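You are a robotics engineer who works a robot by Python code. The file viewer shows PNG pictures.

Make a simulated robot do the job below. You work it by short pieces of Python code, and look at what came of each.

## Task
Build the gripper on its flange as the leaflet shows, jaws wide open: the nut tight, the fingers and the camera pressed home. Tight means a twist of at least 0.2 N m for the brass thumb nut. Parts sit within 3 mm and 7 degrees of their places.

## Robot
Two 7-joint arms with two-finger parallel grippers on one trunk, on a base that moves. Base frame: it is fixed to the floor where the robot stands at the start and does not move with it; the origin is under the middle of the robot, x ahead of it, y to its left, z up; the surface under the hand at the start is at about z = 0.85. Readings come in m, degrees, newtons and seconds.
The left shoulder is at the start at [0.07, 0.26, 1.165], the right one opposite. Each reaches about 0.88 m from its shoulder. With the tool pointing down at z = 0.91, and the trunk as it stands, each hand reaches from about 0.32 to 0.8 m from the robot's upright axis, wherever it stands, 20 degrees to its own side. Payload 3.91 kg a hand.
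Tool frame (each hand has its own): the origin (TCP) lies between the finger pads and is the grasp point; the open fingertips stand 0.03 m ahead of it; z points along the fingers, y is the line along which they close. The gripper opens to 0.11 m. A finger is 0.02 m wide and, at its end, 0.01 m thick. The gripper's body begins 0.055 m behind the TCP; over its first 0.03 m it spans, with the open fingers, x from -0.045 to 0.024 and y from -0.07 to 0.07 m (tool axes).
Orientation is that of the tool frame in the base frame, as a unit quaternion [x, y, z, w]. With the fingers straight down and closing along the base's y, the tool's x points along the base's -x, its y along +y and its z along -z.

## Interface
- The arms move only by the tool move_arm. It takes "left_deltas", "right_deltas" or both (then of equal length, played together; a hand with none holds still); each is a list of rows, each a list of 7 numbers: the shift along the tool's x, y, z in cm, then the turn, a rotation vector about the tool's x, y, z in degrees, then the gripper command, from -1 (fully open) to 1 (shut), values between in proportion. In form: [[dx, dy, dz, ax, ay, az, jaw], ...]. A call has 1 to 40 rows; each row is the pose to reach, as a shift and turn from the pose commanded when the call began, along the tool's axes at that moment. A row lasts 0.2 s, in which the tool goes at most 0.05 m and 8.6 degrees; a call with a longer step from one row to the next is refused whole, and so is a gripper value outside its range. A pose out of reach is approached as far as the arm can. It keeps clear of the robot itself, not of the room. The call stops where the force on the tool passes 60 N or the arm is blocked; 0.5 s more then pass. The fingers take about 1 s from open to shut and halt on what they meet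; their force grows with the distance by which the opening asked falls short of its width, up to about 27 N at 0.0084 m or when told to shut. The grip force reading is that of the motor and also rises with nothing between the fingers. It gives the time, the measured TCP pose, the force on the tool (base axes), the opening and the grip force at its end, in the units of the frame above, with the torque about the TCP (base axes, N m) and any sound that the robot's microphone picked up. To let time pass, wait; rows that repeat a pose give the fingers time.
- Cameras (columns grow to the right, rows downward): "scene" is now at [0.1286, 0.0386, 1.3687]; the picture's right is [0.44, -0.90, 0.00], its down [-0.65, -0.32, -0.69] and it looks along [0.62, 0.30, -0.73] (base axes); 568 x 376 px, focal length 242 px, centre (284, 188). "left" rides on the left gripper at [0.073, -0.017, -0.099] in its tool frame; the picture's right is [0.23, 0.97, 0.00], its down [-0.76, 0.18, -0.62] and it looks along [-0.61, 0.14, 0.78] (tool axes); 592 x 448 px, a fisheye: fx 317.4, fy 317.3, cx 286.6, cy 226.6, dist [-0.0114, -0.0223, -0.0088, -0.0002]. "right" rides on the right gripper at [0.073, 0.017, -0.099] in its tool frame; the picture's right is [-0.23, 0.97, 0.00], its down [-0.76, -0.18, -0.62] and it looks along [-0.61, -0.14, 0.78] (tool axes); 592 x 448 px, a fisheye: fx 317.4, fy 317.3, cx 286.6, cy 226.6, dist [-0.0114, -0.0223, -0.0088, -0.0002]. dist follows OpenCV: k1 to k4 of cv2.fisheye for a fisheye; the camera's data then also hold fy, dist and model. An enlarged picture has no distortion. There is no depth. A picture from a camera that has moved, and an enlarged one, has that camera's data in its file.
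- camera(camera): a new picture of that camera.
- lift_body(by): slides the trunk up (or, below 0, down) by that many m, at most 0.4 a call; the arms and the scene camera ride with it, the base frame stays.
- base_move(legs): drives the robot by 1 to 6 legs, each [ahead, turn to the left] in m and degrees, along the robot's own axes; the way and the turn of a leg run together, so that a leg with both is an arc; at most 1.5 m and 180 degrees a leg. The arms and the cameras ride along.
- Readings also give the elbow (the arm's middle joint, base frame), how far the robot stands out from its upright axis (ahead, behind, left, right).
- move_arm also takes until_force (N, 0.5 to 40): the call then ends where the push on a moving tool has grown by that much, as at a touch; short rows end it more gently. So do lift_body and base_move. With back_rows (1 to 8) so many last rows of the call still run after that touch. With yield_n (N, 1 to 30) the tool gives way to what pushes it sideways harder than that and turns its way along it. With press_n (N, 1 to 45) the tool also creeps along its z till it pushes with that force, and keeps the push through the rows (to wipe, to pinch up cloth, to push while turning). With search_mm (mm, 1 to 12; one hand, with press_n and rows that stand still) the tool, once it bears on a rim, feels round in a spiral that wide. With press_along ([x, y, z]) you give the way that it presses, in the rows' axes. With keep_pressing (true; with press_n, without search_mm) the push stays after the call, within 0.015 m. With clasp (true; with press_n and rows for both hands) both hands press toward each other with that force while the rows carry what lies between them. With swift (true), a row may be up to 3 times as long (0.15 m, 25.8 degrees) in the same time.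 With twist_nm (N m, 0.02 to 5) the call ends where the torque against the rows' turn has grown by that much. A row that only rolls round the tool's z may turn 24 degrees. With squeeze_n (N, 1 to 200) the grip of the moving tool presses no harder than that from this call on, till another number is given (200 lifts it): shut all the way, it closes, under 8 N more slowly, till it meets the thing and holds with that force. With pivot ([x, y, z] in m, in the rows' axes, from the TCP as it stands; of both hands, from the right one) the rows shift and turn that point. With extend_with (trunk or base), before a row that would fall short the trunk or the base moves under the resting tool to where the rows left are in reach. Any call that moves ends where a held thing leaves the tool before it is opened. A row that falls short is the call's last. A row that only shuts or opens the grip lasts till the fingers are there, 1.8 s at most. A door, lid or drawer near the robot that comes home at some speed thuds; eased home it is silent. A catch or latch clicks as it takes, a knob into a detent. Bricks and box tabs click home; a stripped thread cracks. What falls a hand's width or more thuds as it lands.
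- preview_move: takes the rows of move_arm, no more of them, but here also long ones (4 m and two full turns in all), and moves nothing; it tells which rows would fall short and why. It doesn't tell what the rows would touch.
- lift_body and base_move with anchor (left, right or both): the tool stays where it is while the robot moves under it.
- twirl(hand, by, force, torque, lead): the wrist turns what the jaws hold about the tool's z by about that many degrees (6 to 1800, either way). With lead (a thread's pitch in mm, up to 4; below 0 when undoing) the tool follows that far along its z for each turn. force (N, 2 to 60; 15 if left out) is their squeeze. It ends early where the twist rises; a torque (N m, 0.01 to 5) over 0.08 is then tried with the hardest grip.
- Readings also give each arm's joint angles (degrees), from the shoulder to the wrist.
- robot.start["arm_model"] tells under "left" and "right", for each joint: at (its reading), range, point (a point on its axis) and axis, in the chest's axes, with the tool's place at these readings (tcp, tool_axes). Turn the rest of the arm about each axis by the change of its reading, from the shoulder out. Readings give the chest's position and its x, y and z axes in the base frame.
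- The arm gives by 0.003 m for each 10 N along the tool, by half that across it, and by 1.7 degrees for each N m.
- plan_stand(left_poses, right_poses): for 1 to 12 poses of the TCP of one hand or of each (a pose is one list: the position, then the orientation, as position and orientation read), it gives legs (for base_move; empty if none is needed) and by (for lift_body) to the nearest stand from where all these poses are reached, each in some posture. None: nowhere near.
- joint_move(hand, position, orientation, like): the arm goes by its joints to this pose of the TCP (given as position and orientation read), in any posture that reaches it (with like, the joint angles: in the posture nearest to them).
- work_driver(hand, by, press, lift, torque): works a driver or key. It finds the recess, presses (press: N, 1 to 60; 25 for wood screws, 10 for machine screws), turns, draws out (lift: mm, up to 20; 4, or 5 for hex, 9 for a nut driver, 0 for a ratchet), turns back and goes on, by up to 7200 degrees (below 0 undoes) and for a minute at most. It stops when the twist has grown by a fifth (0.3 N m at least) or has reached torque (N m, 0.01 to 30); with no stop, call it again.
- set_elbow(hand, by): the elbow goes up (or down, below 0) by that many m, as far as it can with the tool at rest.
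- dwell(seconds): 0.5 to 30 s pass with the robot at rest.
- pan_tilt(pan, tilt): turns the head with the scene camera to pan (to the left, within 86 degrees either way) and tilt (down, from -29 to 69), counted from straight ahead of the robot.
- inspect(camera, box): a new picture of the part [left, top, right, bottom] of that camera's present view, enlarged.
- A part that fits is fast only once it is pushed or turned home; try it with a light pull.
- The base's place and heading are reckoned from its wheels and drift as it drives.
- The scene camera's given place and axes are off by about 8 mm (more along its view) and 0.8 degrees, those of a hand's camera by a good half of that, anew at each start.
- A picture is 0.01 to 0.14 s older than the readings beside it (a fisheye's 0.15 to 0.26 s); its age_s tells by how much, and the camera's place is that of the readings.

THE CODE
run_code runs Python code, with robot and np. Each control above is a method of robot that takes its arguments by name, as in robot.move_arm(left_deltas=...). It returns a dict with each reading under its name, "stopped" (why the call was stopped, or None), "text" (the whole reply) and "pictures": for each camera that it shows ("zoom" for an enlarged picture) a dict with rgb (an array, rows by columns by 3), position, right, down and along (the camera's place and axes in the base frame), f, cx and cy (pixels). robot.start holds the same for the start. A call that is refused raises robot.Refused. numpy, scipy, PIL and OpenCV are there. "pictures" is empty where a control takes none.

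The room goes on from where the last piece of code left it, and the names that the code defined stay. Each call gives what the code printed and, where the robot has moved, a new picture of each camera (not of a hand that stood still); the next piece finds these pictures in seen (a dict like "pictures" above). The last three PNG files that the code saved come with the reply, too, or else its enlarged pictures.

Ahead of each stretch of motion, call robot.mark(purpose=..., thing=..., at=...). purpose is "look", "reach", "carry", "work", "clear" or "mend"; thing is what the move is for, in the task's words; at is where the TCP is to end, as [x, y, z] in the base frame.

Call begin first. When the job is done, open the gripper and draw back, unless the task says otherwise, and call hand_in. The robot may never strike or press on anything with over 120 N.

Request:
begin()

```text
The code runs in /workdir/runs/start0.
clock: 0.0
left_position: [0.3641, 0.5171, 1.1679]
left_orientation: [0.001, 1.0, -0.001, 0.0]
left_contact_force: [1.4, -1.4, -0.1]
left_ft_torque: [-0.03, -0.03, 0.01]
left_gripper_width: 0.11
left_finger_force: 0.0
left_joint angles: [-1.8, 138.0, 3.7, 109.1, -70.9, 44.9, 119.5]
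left_elbow: [0.1078, 0.512, 1.4449]
right_position: [0.4521, 0.0684, 1.1216]
right_orientation: [0.0, 1.0, 0.0, 0.0]
right_contact_force: [-0.5, 0.6, -0.8]
right_ft_torque: [-0.05, 0.01, 0.02]
right_gripper_width: 0.1102
right_finger_force: 0.1
right_joint angles: [133.0, -10.3, -106.9, 84.9, -68.0, 44.3, -172.4]
right_elbow: [0.3435, -0.1635, 1.4088]
trunk travel left (down, up): [-0.675, 0.265]
robot x, y, heading: [-0.0008, -0.0002, 0.0]
stands out: [0.499, 0.284, 0.59, 0.326]
chest position: [-0.0012, 0.0005, 1.1648]
chest axes: [[1.0, 0.0, -0.0001], [0.0, 1.0, -0.0003], [0.0001, 0.0003, 1.0]]
head pan, tilt: [26.0, 46.5]
at 0 s; pictures: scene, right, left
```

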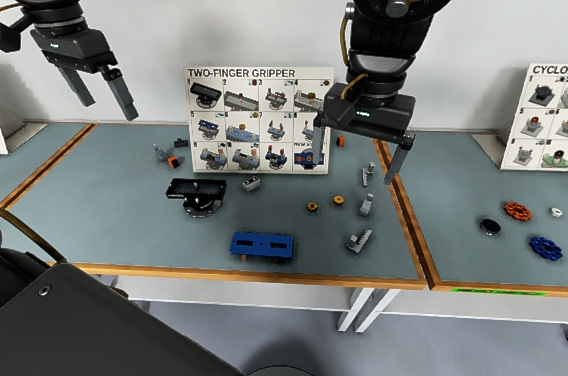

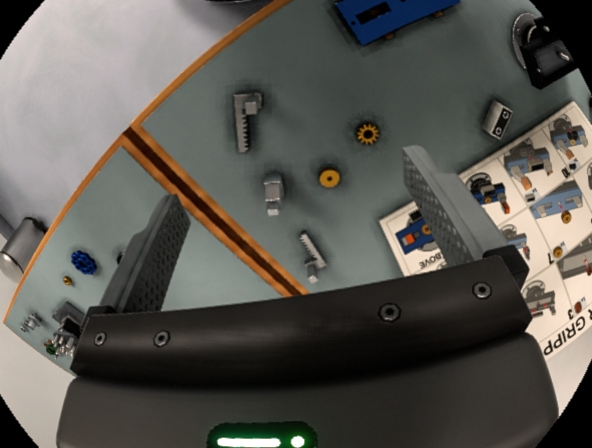

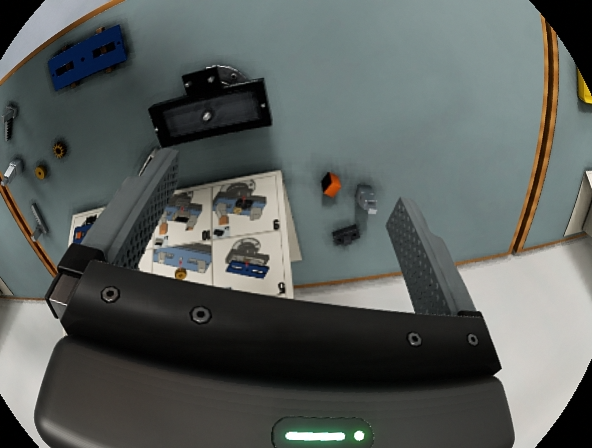

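```python
from PIL import Image
import numpy as np
print(robot.start.keys())
for k,v in robot.start['pictures'].items():
    print(k,{a:(b if a!='rgb' else b.shape) for a,b in v.items()})
def save(p,name,scale=1):
    im=Image.fromarray(np.asarray(p['rgb'] if isinstance(p,dict) else p).astype(np.uint8))
    if scale!=1: im=im.resize((int(im.width*scale),int(im.height*scale)),Image.LANCZOS)
    im.save(name)
r=robot.inspect(camera='scene',box=[180,60,340,180])
print(r['text'])
print({a:(b if a!='rgb' else b.shape) for a,b in r['pictures']['zoom'].items()})
save(r['pictures']['zoom'],'leaf.png',2)
```

```text
dict_keys(['stopped', 'text', 'clock', 'left_position', 'left_orientation', 'left_contact_force', 'left_ft_torque', 'left_gripper_width', 'left_finger_force', 'left_joint angles', 'left_elbow', 'right_position', 'right_orientation', 'right_contact_force', 'right_ft_torque', 'right_gripper_width', 'right_finger_force', 'right_joint angles', 'right_elbow', 'trunk travel left (down, up)', 'robot x, y, heading', 'stands out', 'chest position', 'chest axes', 'head pan, tilt', 'pictures', 'arm_model'])
scene {'position': array([0.1286, 0.0386, 1.3687]), 'right': array([ 4.38e-01, -8.99e-01,  2.00e-04]), 'down': array([-0.6522, -0.318 , -0.6881]), 'along': array([ 0.6186,  0.3013, -0.7256]), 'f': 242.3, 'cx': 284.0, 'cy': 188.0, 'age_s': 0.038, 'rgb': (376, 568, 3)}
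right {'position': array([0.3791, 0.0856, 1.2213]), 'right': array([0.2267, 0.974 , 0.0017]), 'down': array([ 0.7614, -0.1782,  0.6233]), 'along': array([ 0.6073, -0.14  , -0.782 ]), 'f': 317.4, 'cx': 286.6, 'cy': 226.6, 'fy': 317.3, 'dist': array([-0.0114, -0.0223, -0.0088, -0.0002]), 'model': 'fisheye', 'age_s': 0.181, 'rgb': (448, 592, 3)}
left {'position': array([0.2921, 0.5003, 1.2669]), 'right': array([-2.281e-01,  9.736e-01, -7.000e-04]), 'down': array([0.7618, 0.179 , 0.6226]), 'along': array([ 0.6063,  0.1415, -0.7825]), 'f': 317.4, 'cx': 286.6, 'cy': 226.6, 'fy': 317.3, 'dist': array([-0.0114, -0.0223, -0.0088, -0.0002]), 'model': 'fisheye', 'age_s': 0.203, 'rgb': (448, 592, 3)}
3.13 times; it has an f, cx and cy of its own
{'position': array([0.1286, 0.0386, 1.3687]), 'right': array([ 4.38e-01, -8.99e-01,  2.00e-04]), 'down': array([-0.6522, -0.318 , -0.6881]), 'along': array([ 0.6186,  0.3013, -0.7256]), 'f': 759.2, 'cx': 359.2, 'cy': 401.1, 'age_s': 0.038, 'rgb': (376, 568, 3)}
at 0 s; pictures: leaf.png
```

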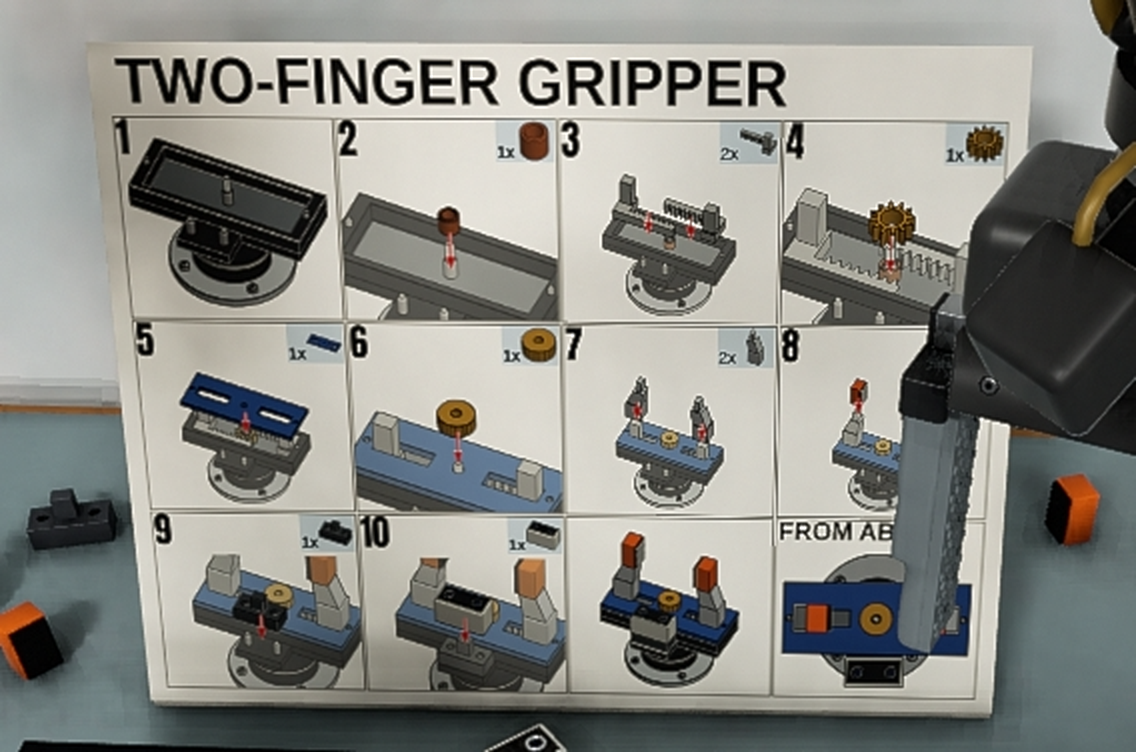

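```python
def zoom(cam,box,name=None,scale=2):
    r=robot.inspect(camera=cam,box=[int(b) for b in box])
    p=r['pictures']['zoom']
    if name: save(p,name,scale)
    return p
zoom('scene',[184,76,264,144],'a.png',2.4)
zoom('scene',[255,76,335,144],'b.png',2.4)
zoom('scene',[188,112,278,175],'c.png',2.4)
```

```text
at 0 s; pictures: a.png, b.png, c.png
```

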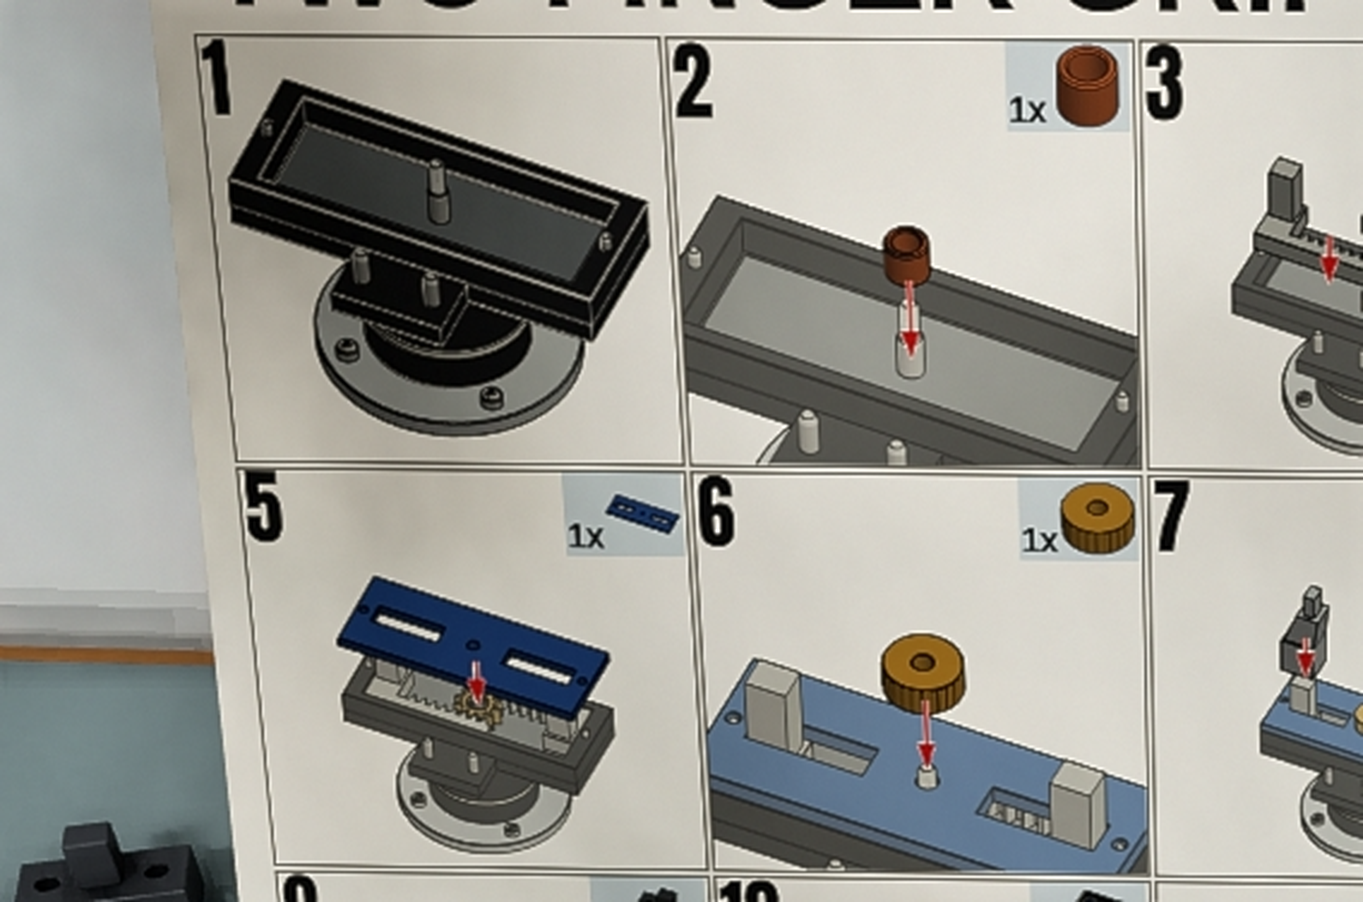

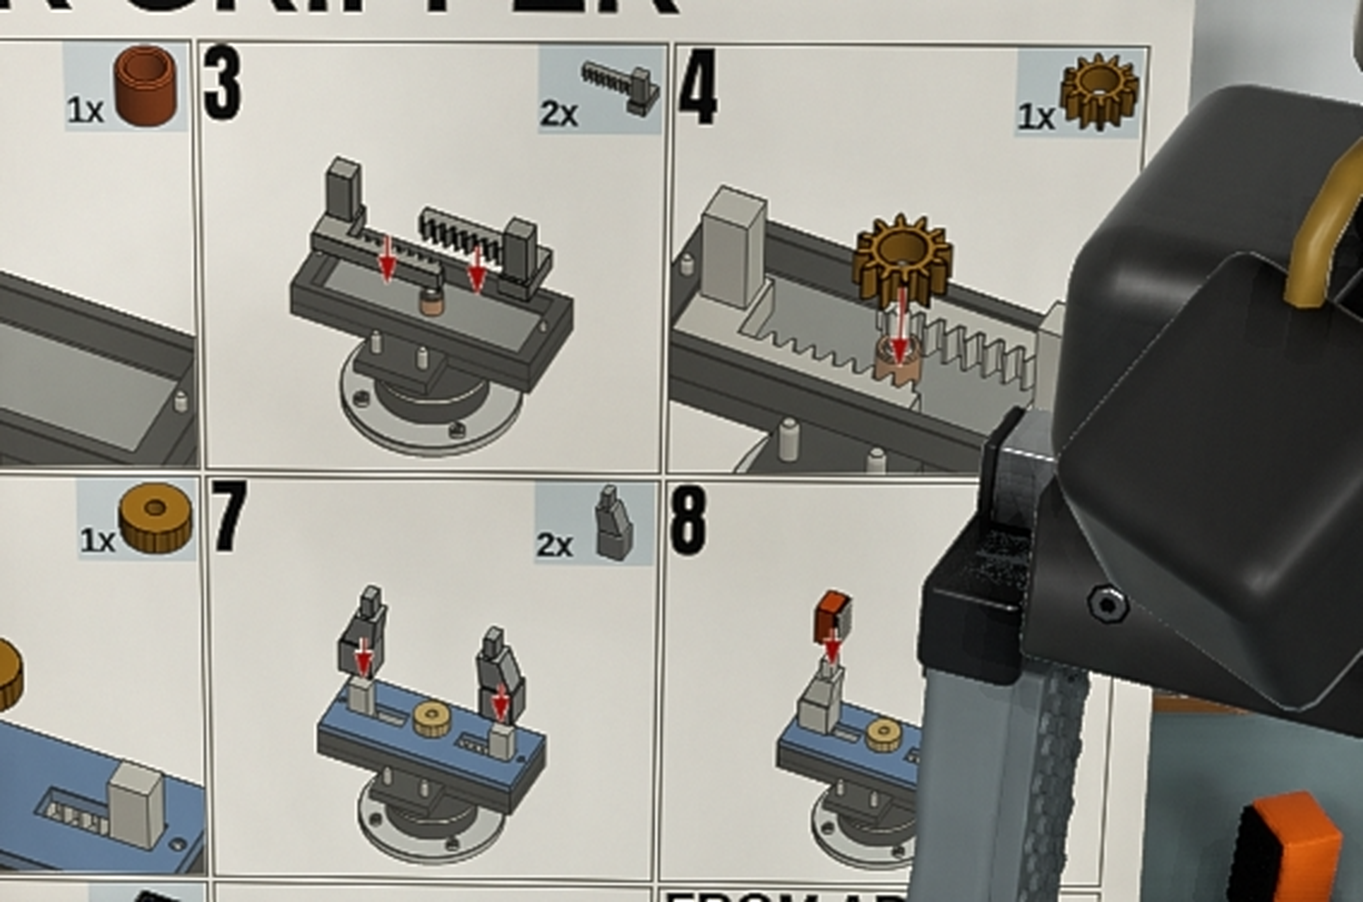

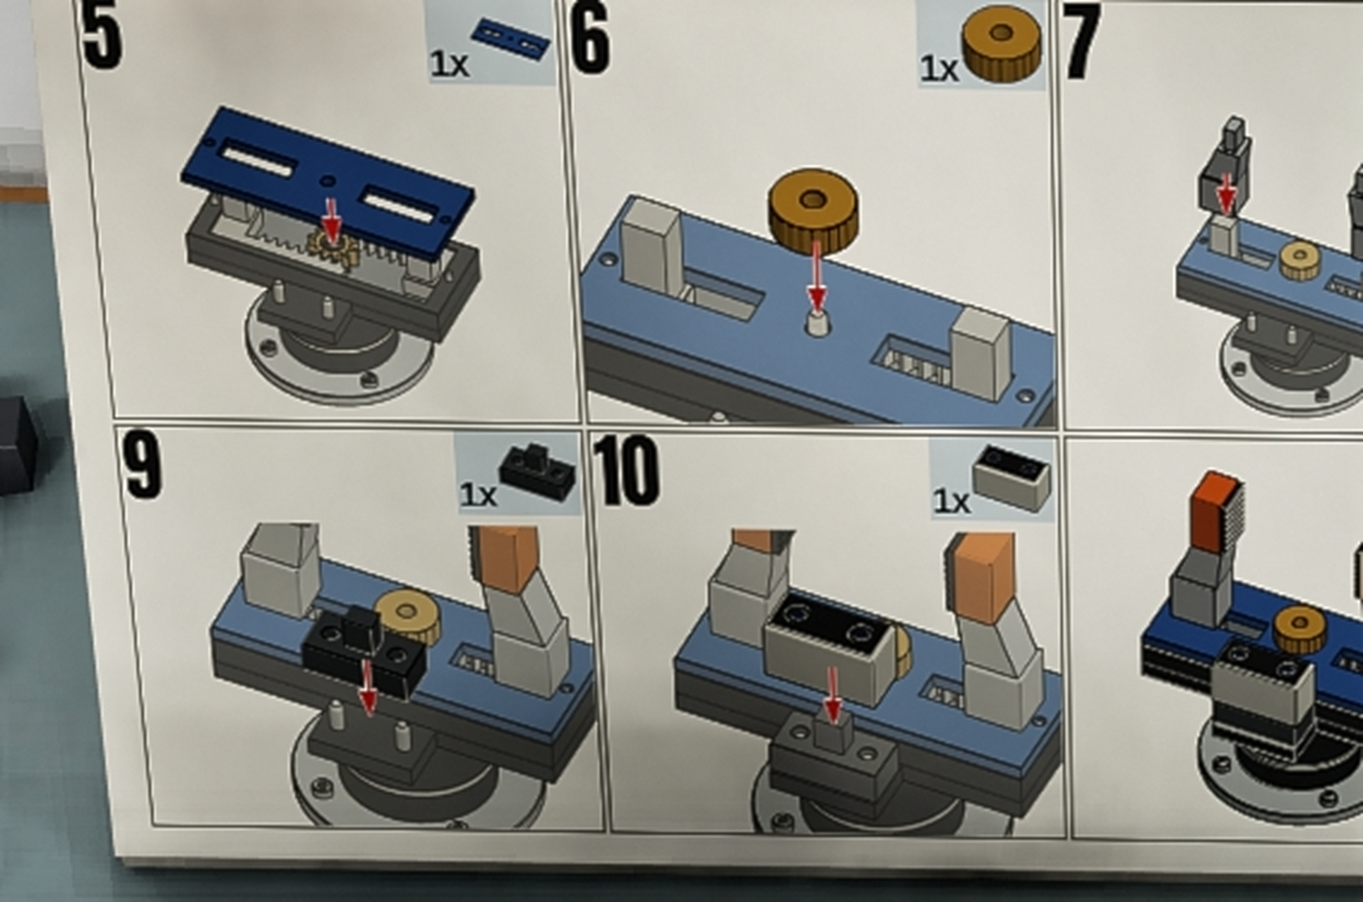

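```python
zoom('scene',[255,122,335,178],'a.png',2.4)
zoom('scene',[145,130,275,225],'b.png',2.4)
zoom('scene',[215,160,395,275],'c.png',2.4)
```

```text
at 0 s; pictures: a.png, b.png, c.png
```

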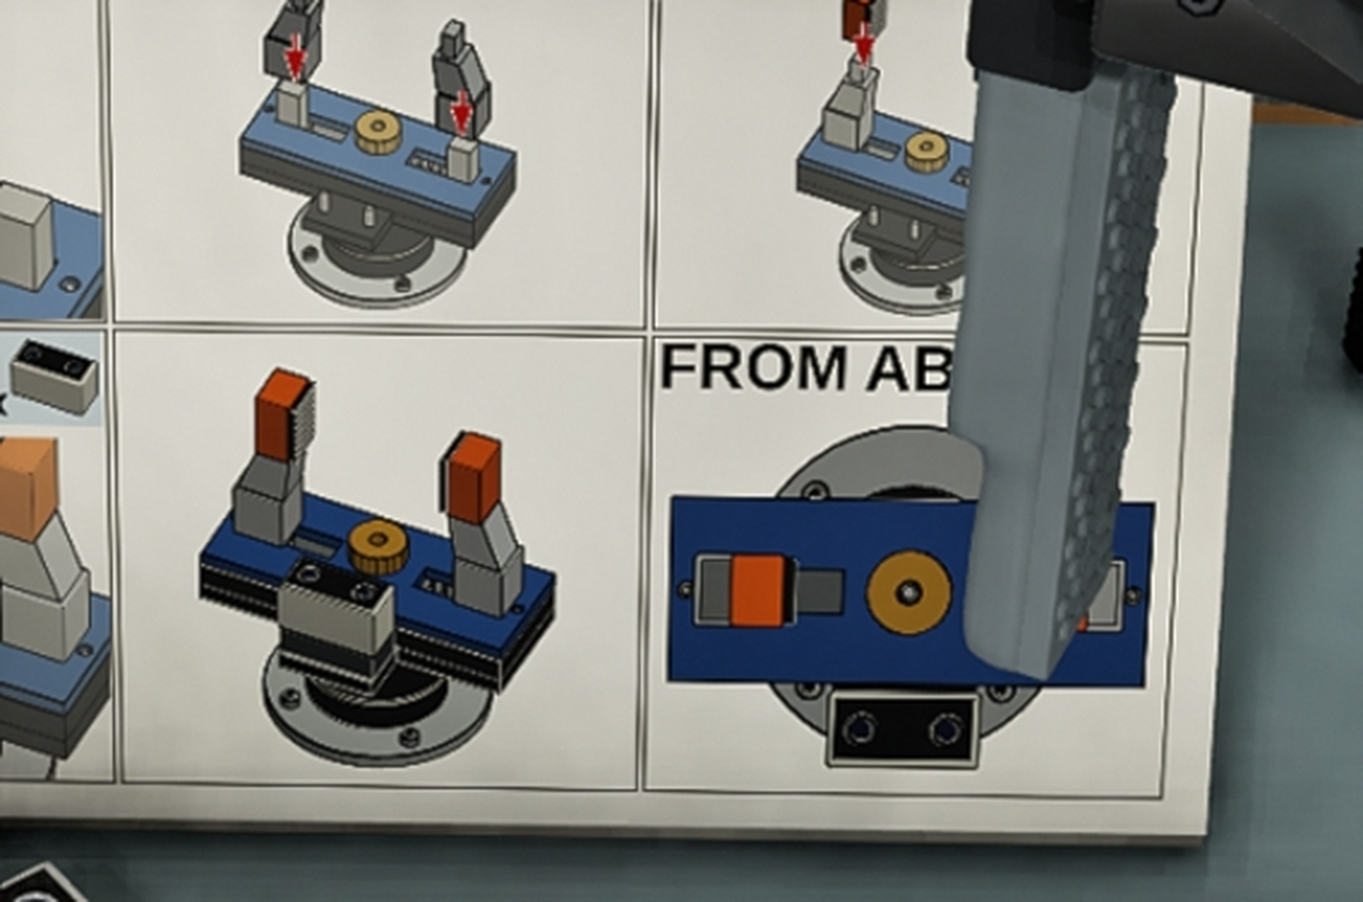

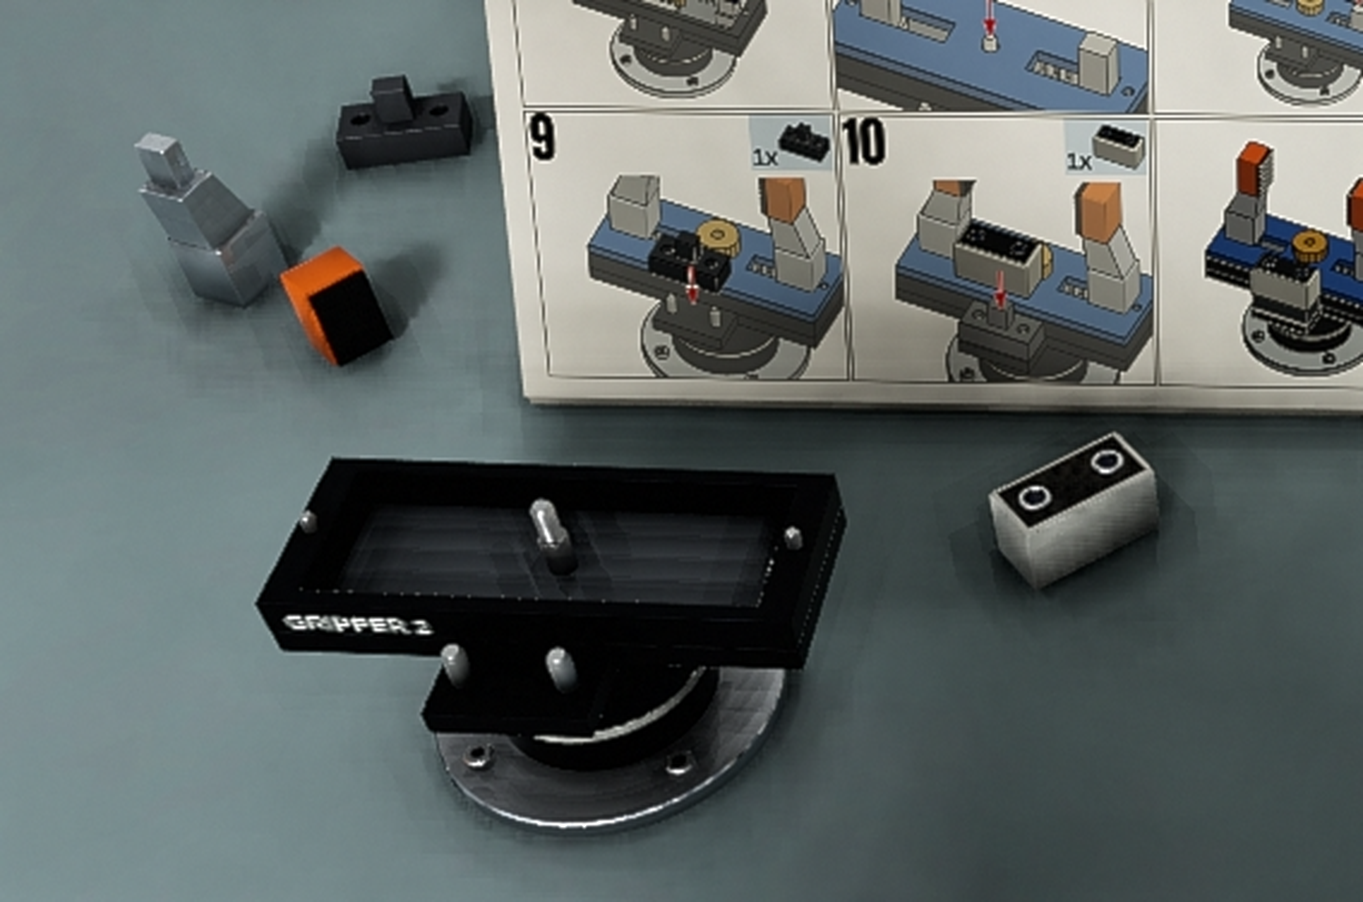

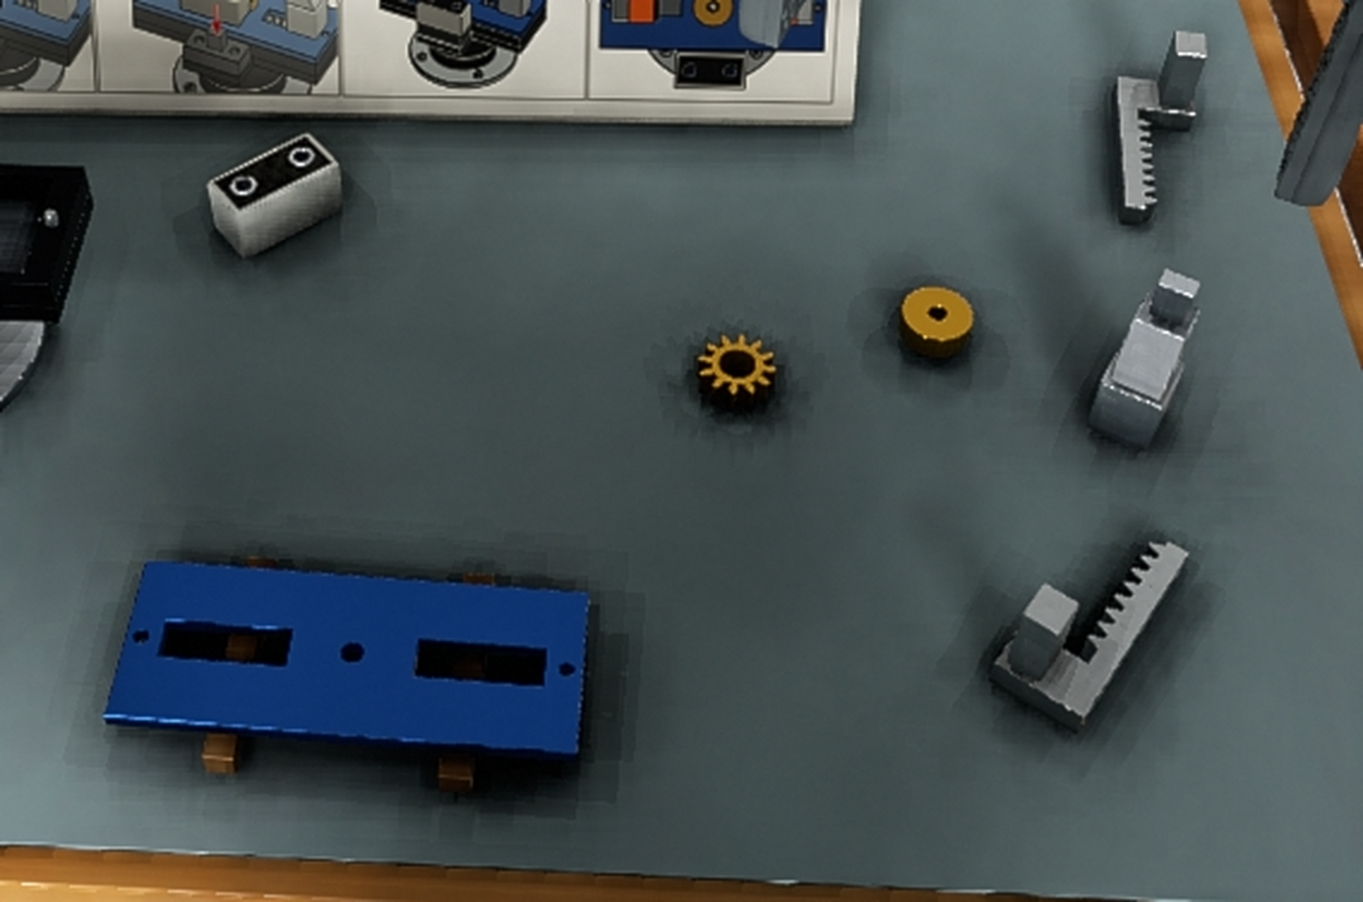

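```python
zoom('scene',[320,110,440,220],'a.png',2.2)
zoom('left',[130,40,420,260],'b.png',2.2)
zoom('right',[210,60,450,300],'c.png',2.2)
```

```text
at 0 s; pictures: a.png, b.png, c.png
```

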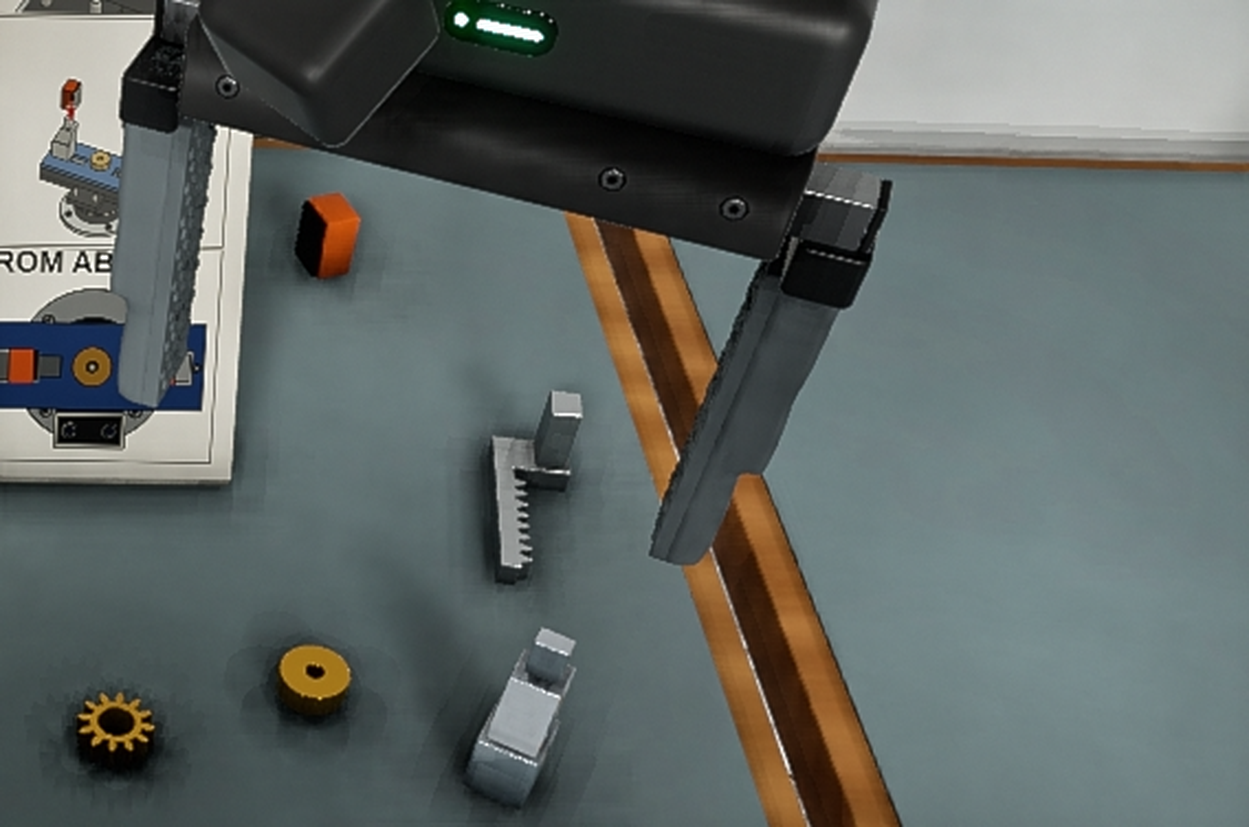

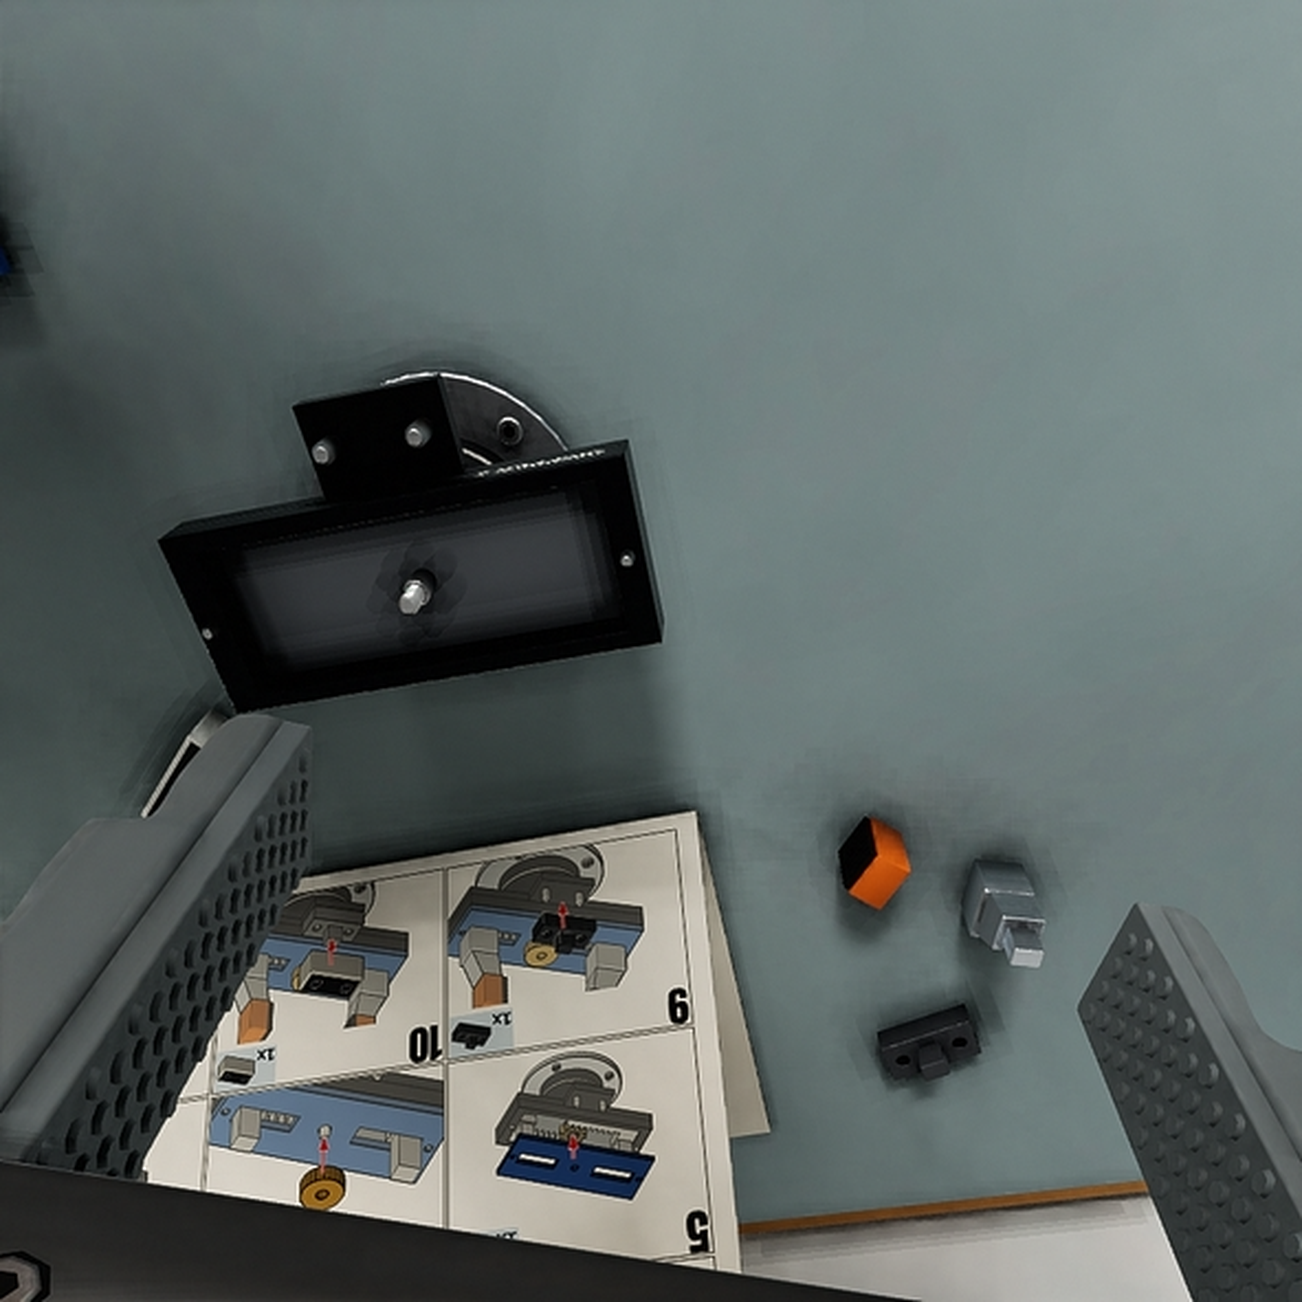

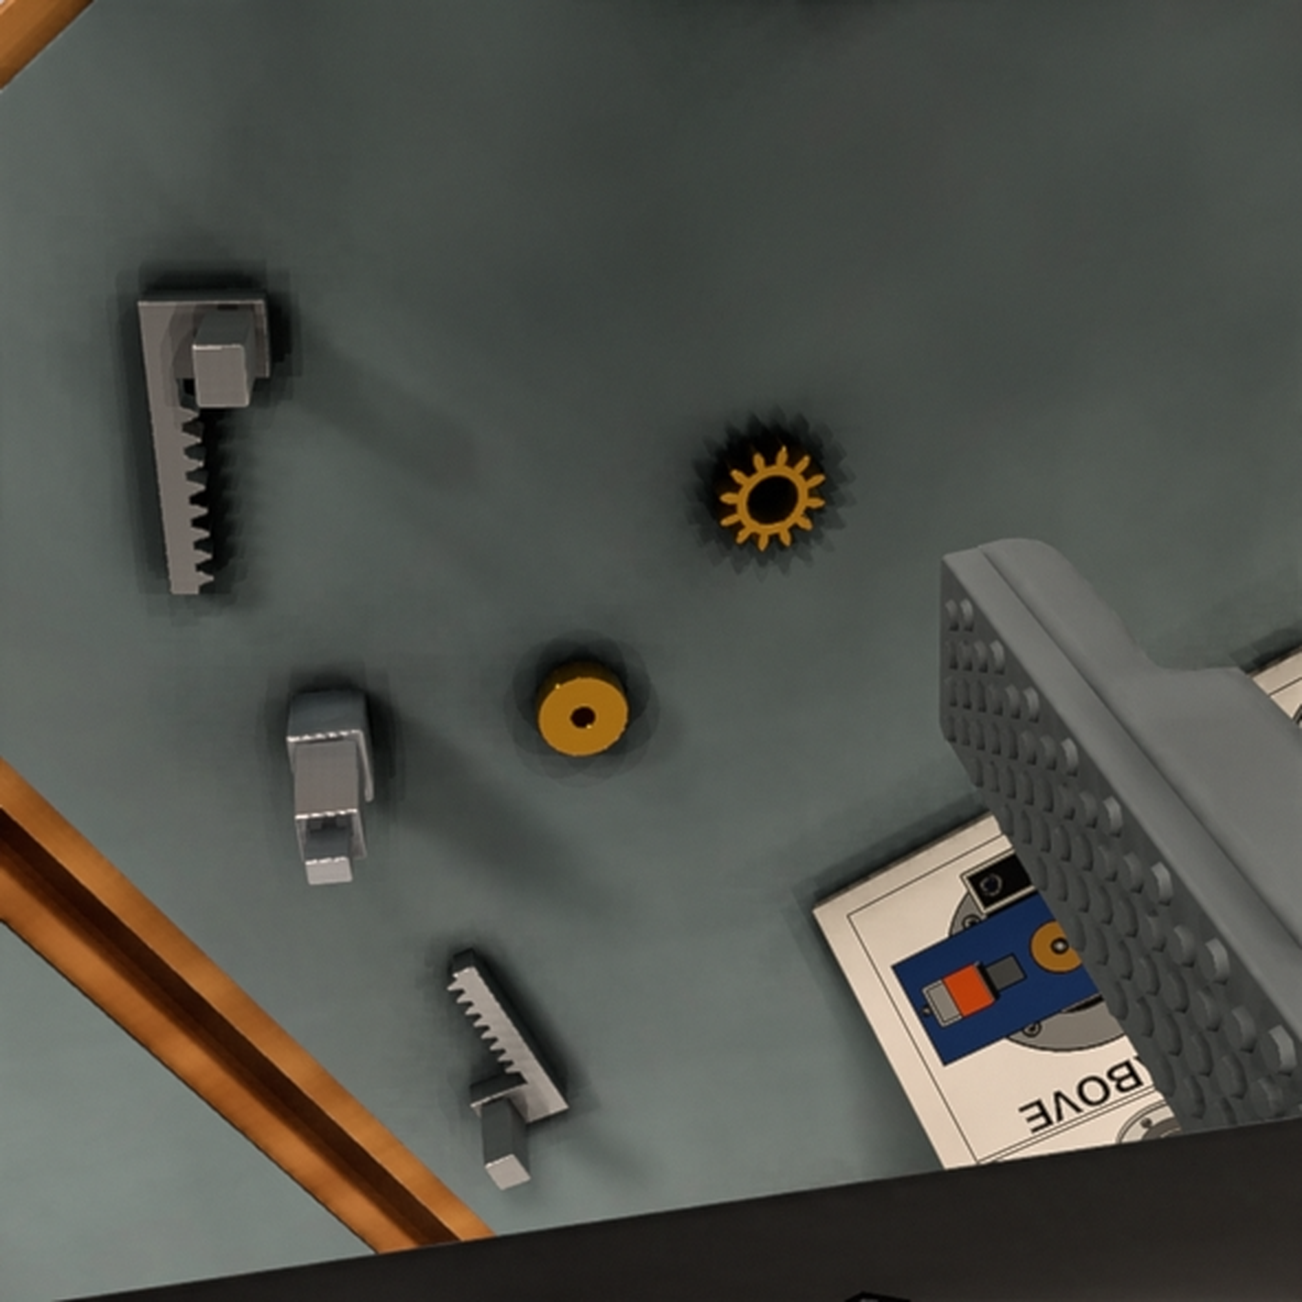

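```python
zoom('scene',[0,100,220,290],'a.png',2.2)
zoom('left',[0,0,200,260],'b.png',2.0)
zoom('left',[330,0,592,290],'c.png',2.0)
```

```text
at 0 s; pictures: a.png, b.png, c.png
```

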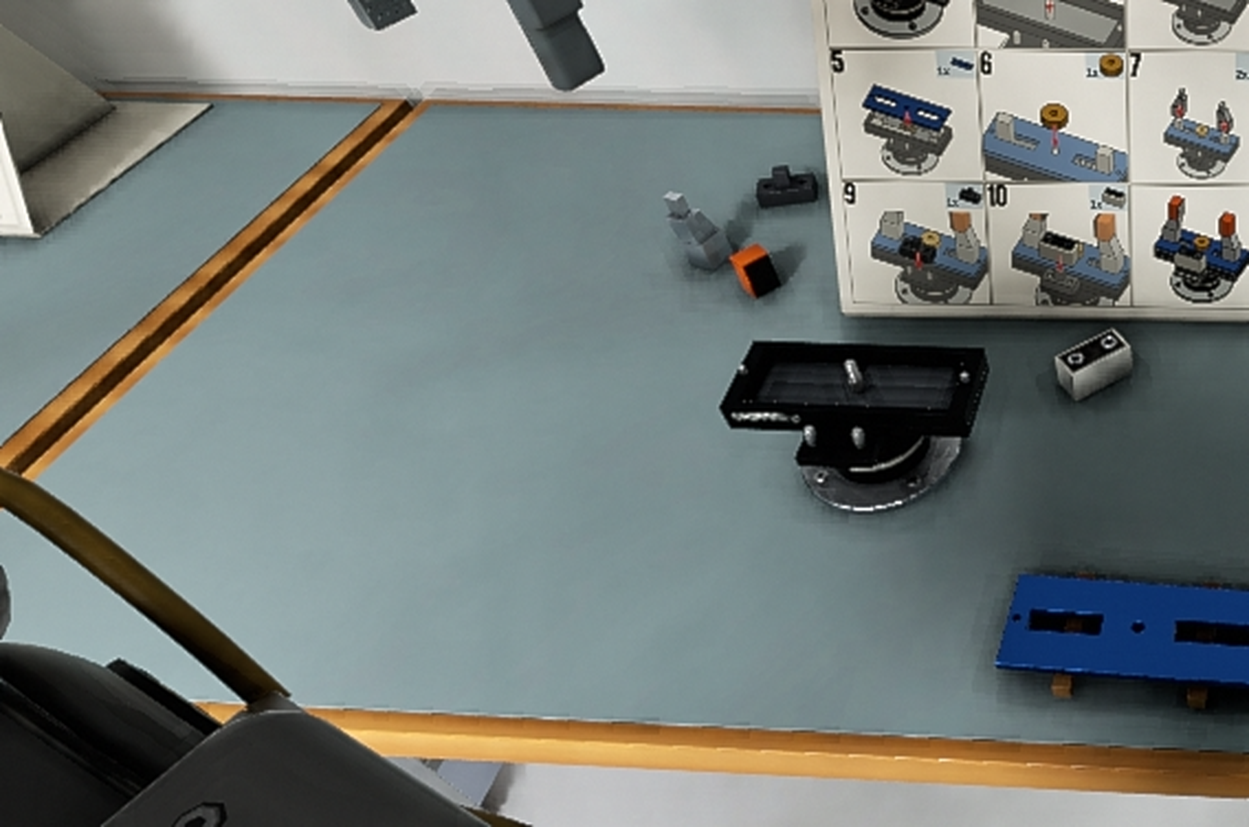

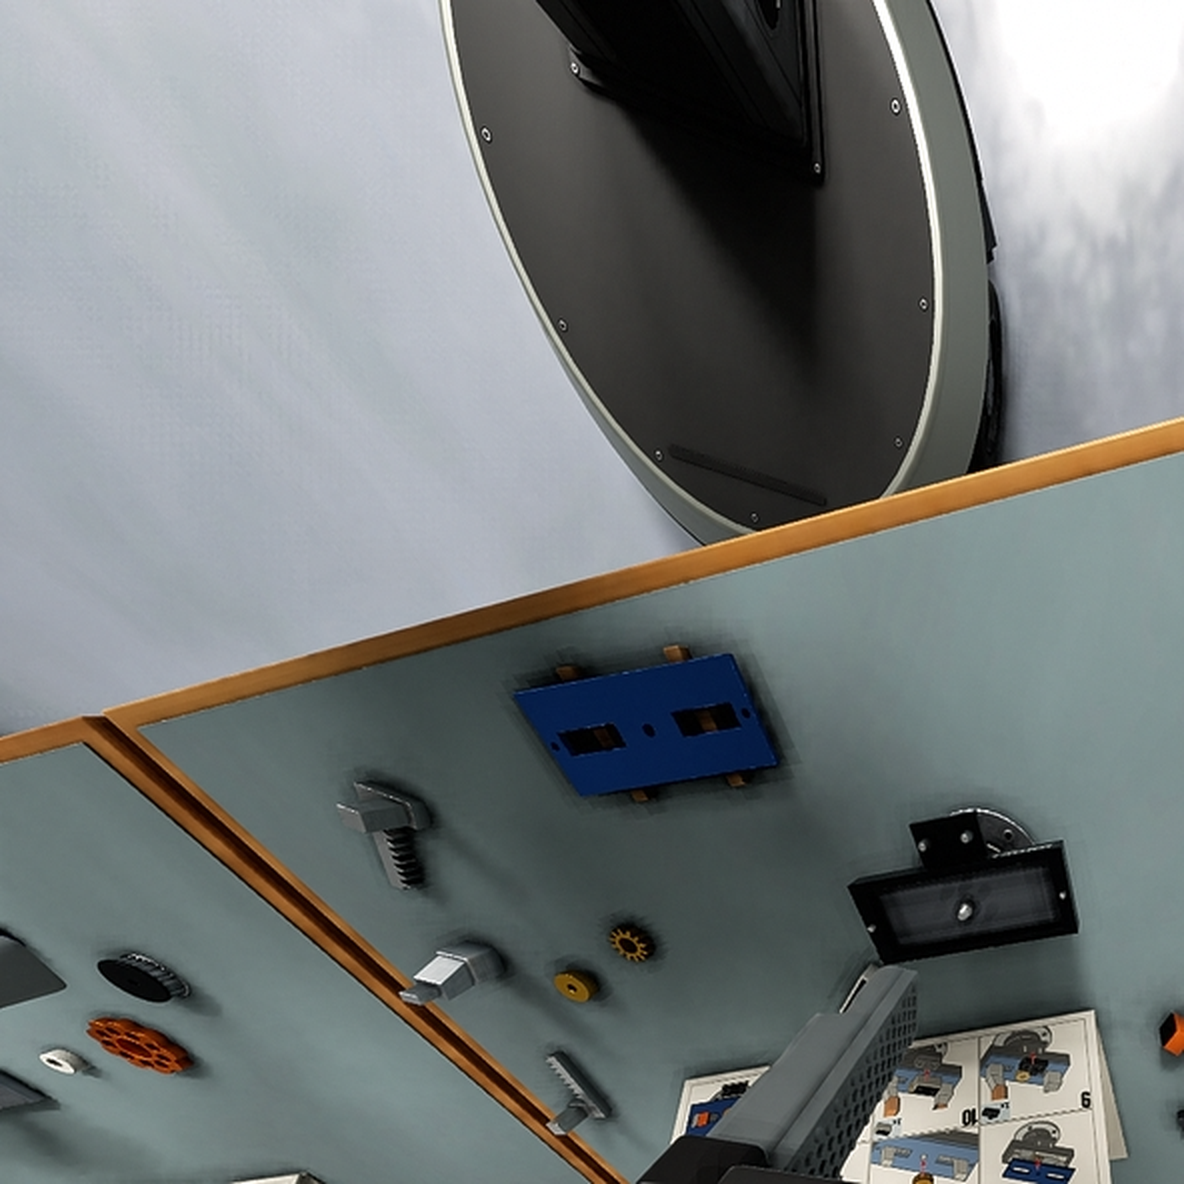

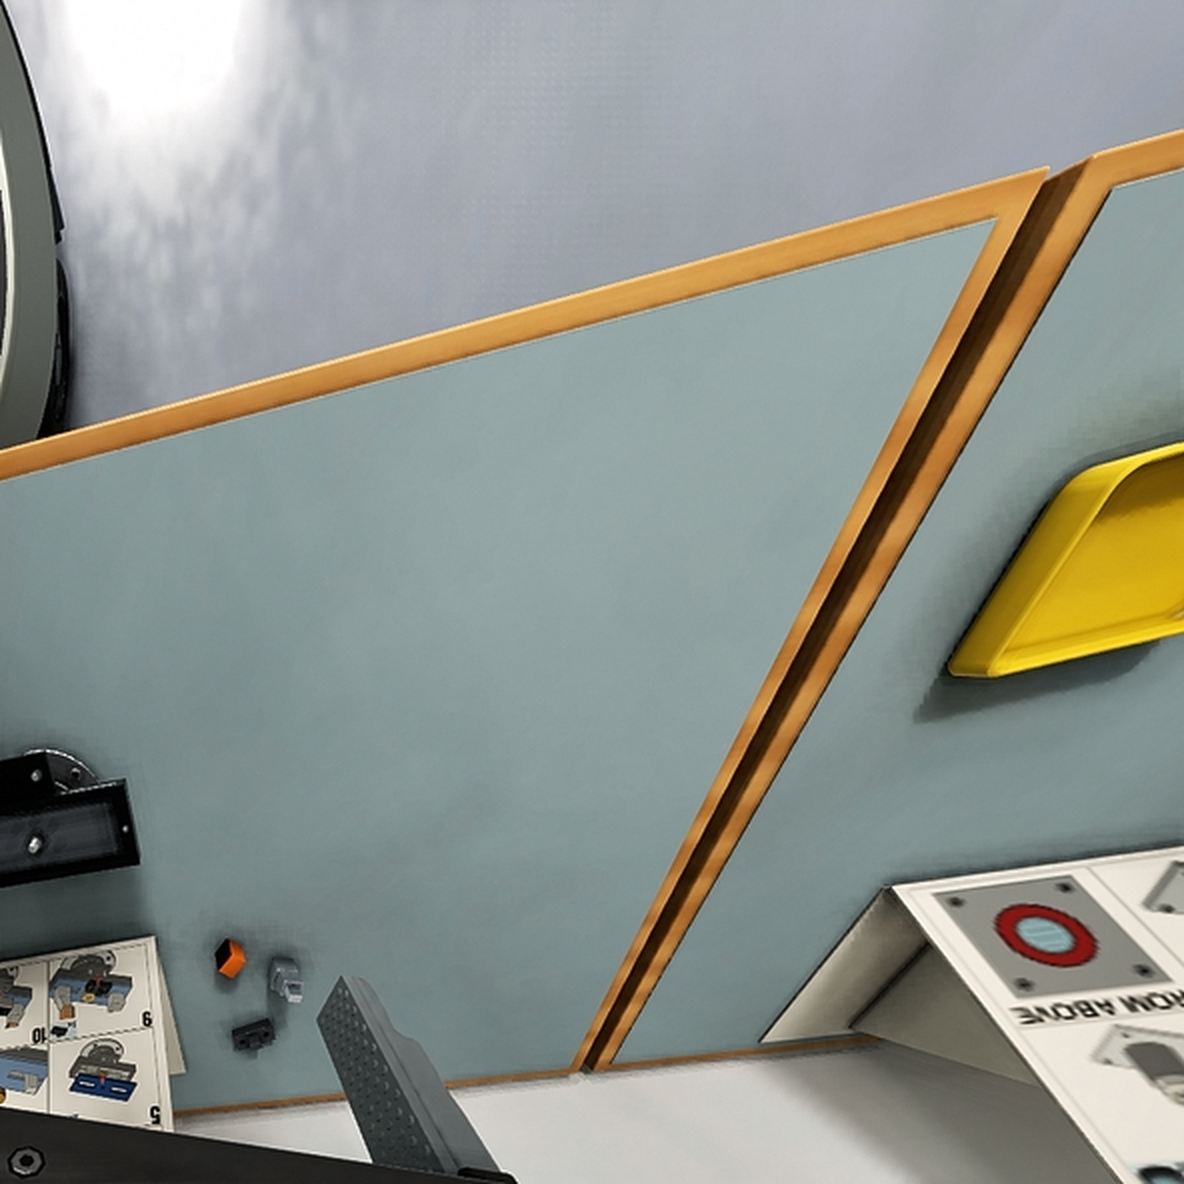

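```python
zoom('right',[450,0,592,150],'a.png',2.0)
zoom('right',[320,0,480,110],'b.png',2.0)
zoom('left',[140,55,285,200],'c.png',2.0)
```

```text
at 0 s; pictures: a.png, b.png, c.png
```

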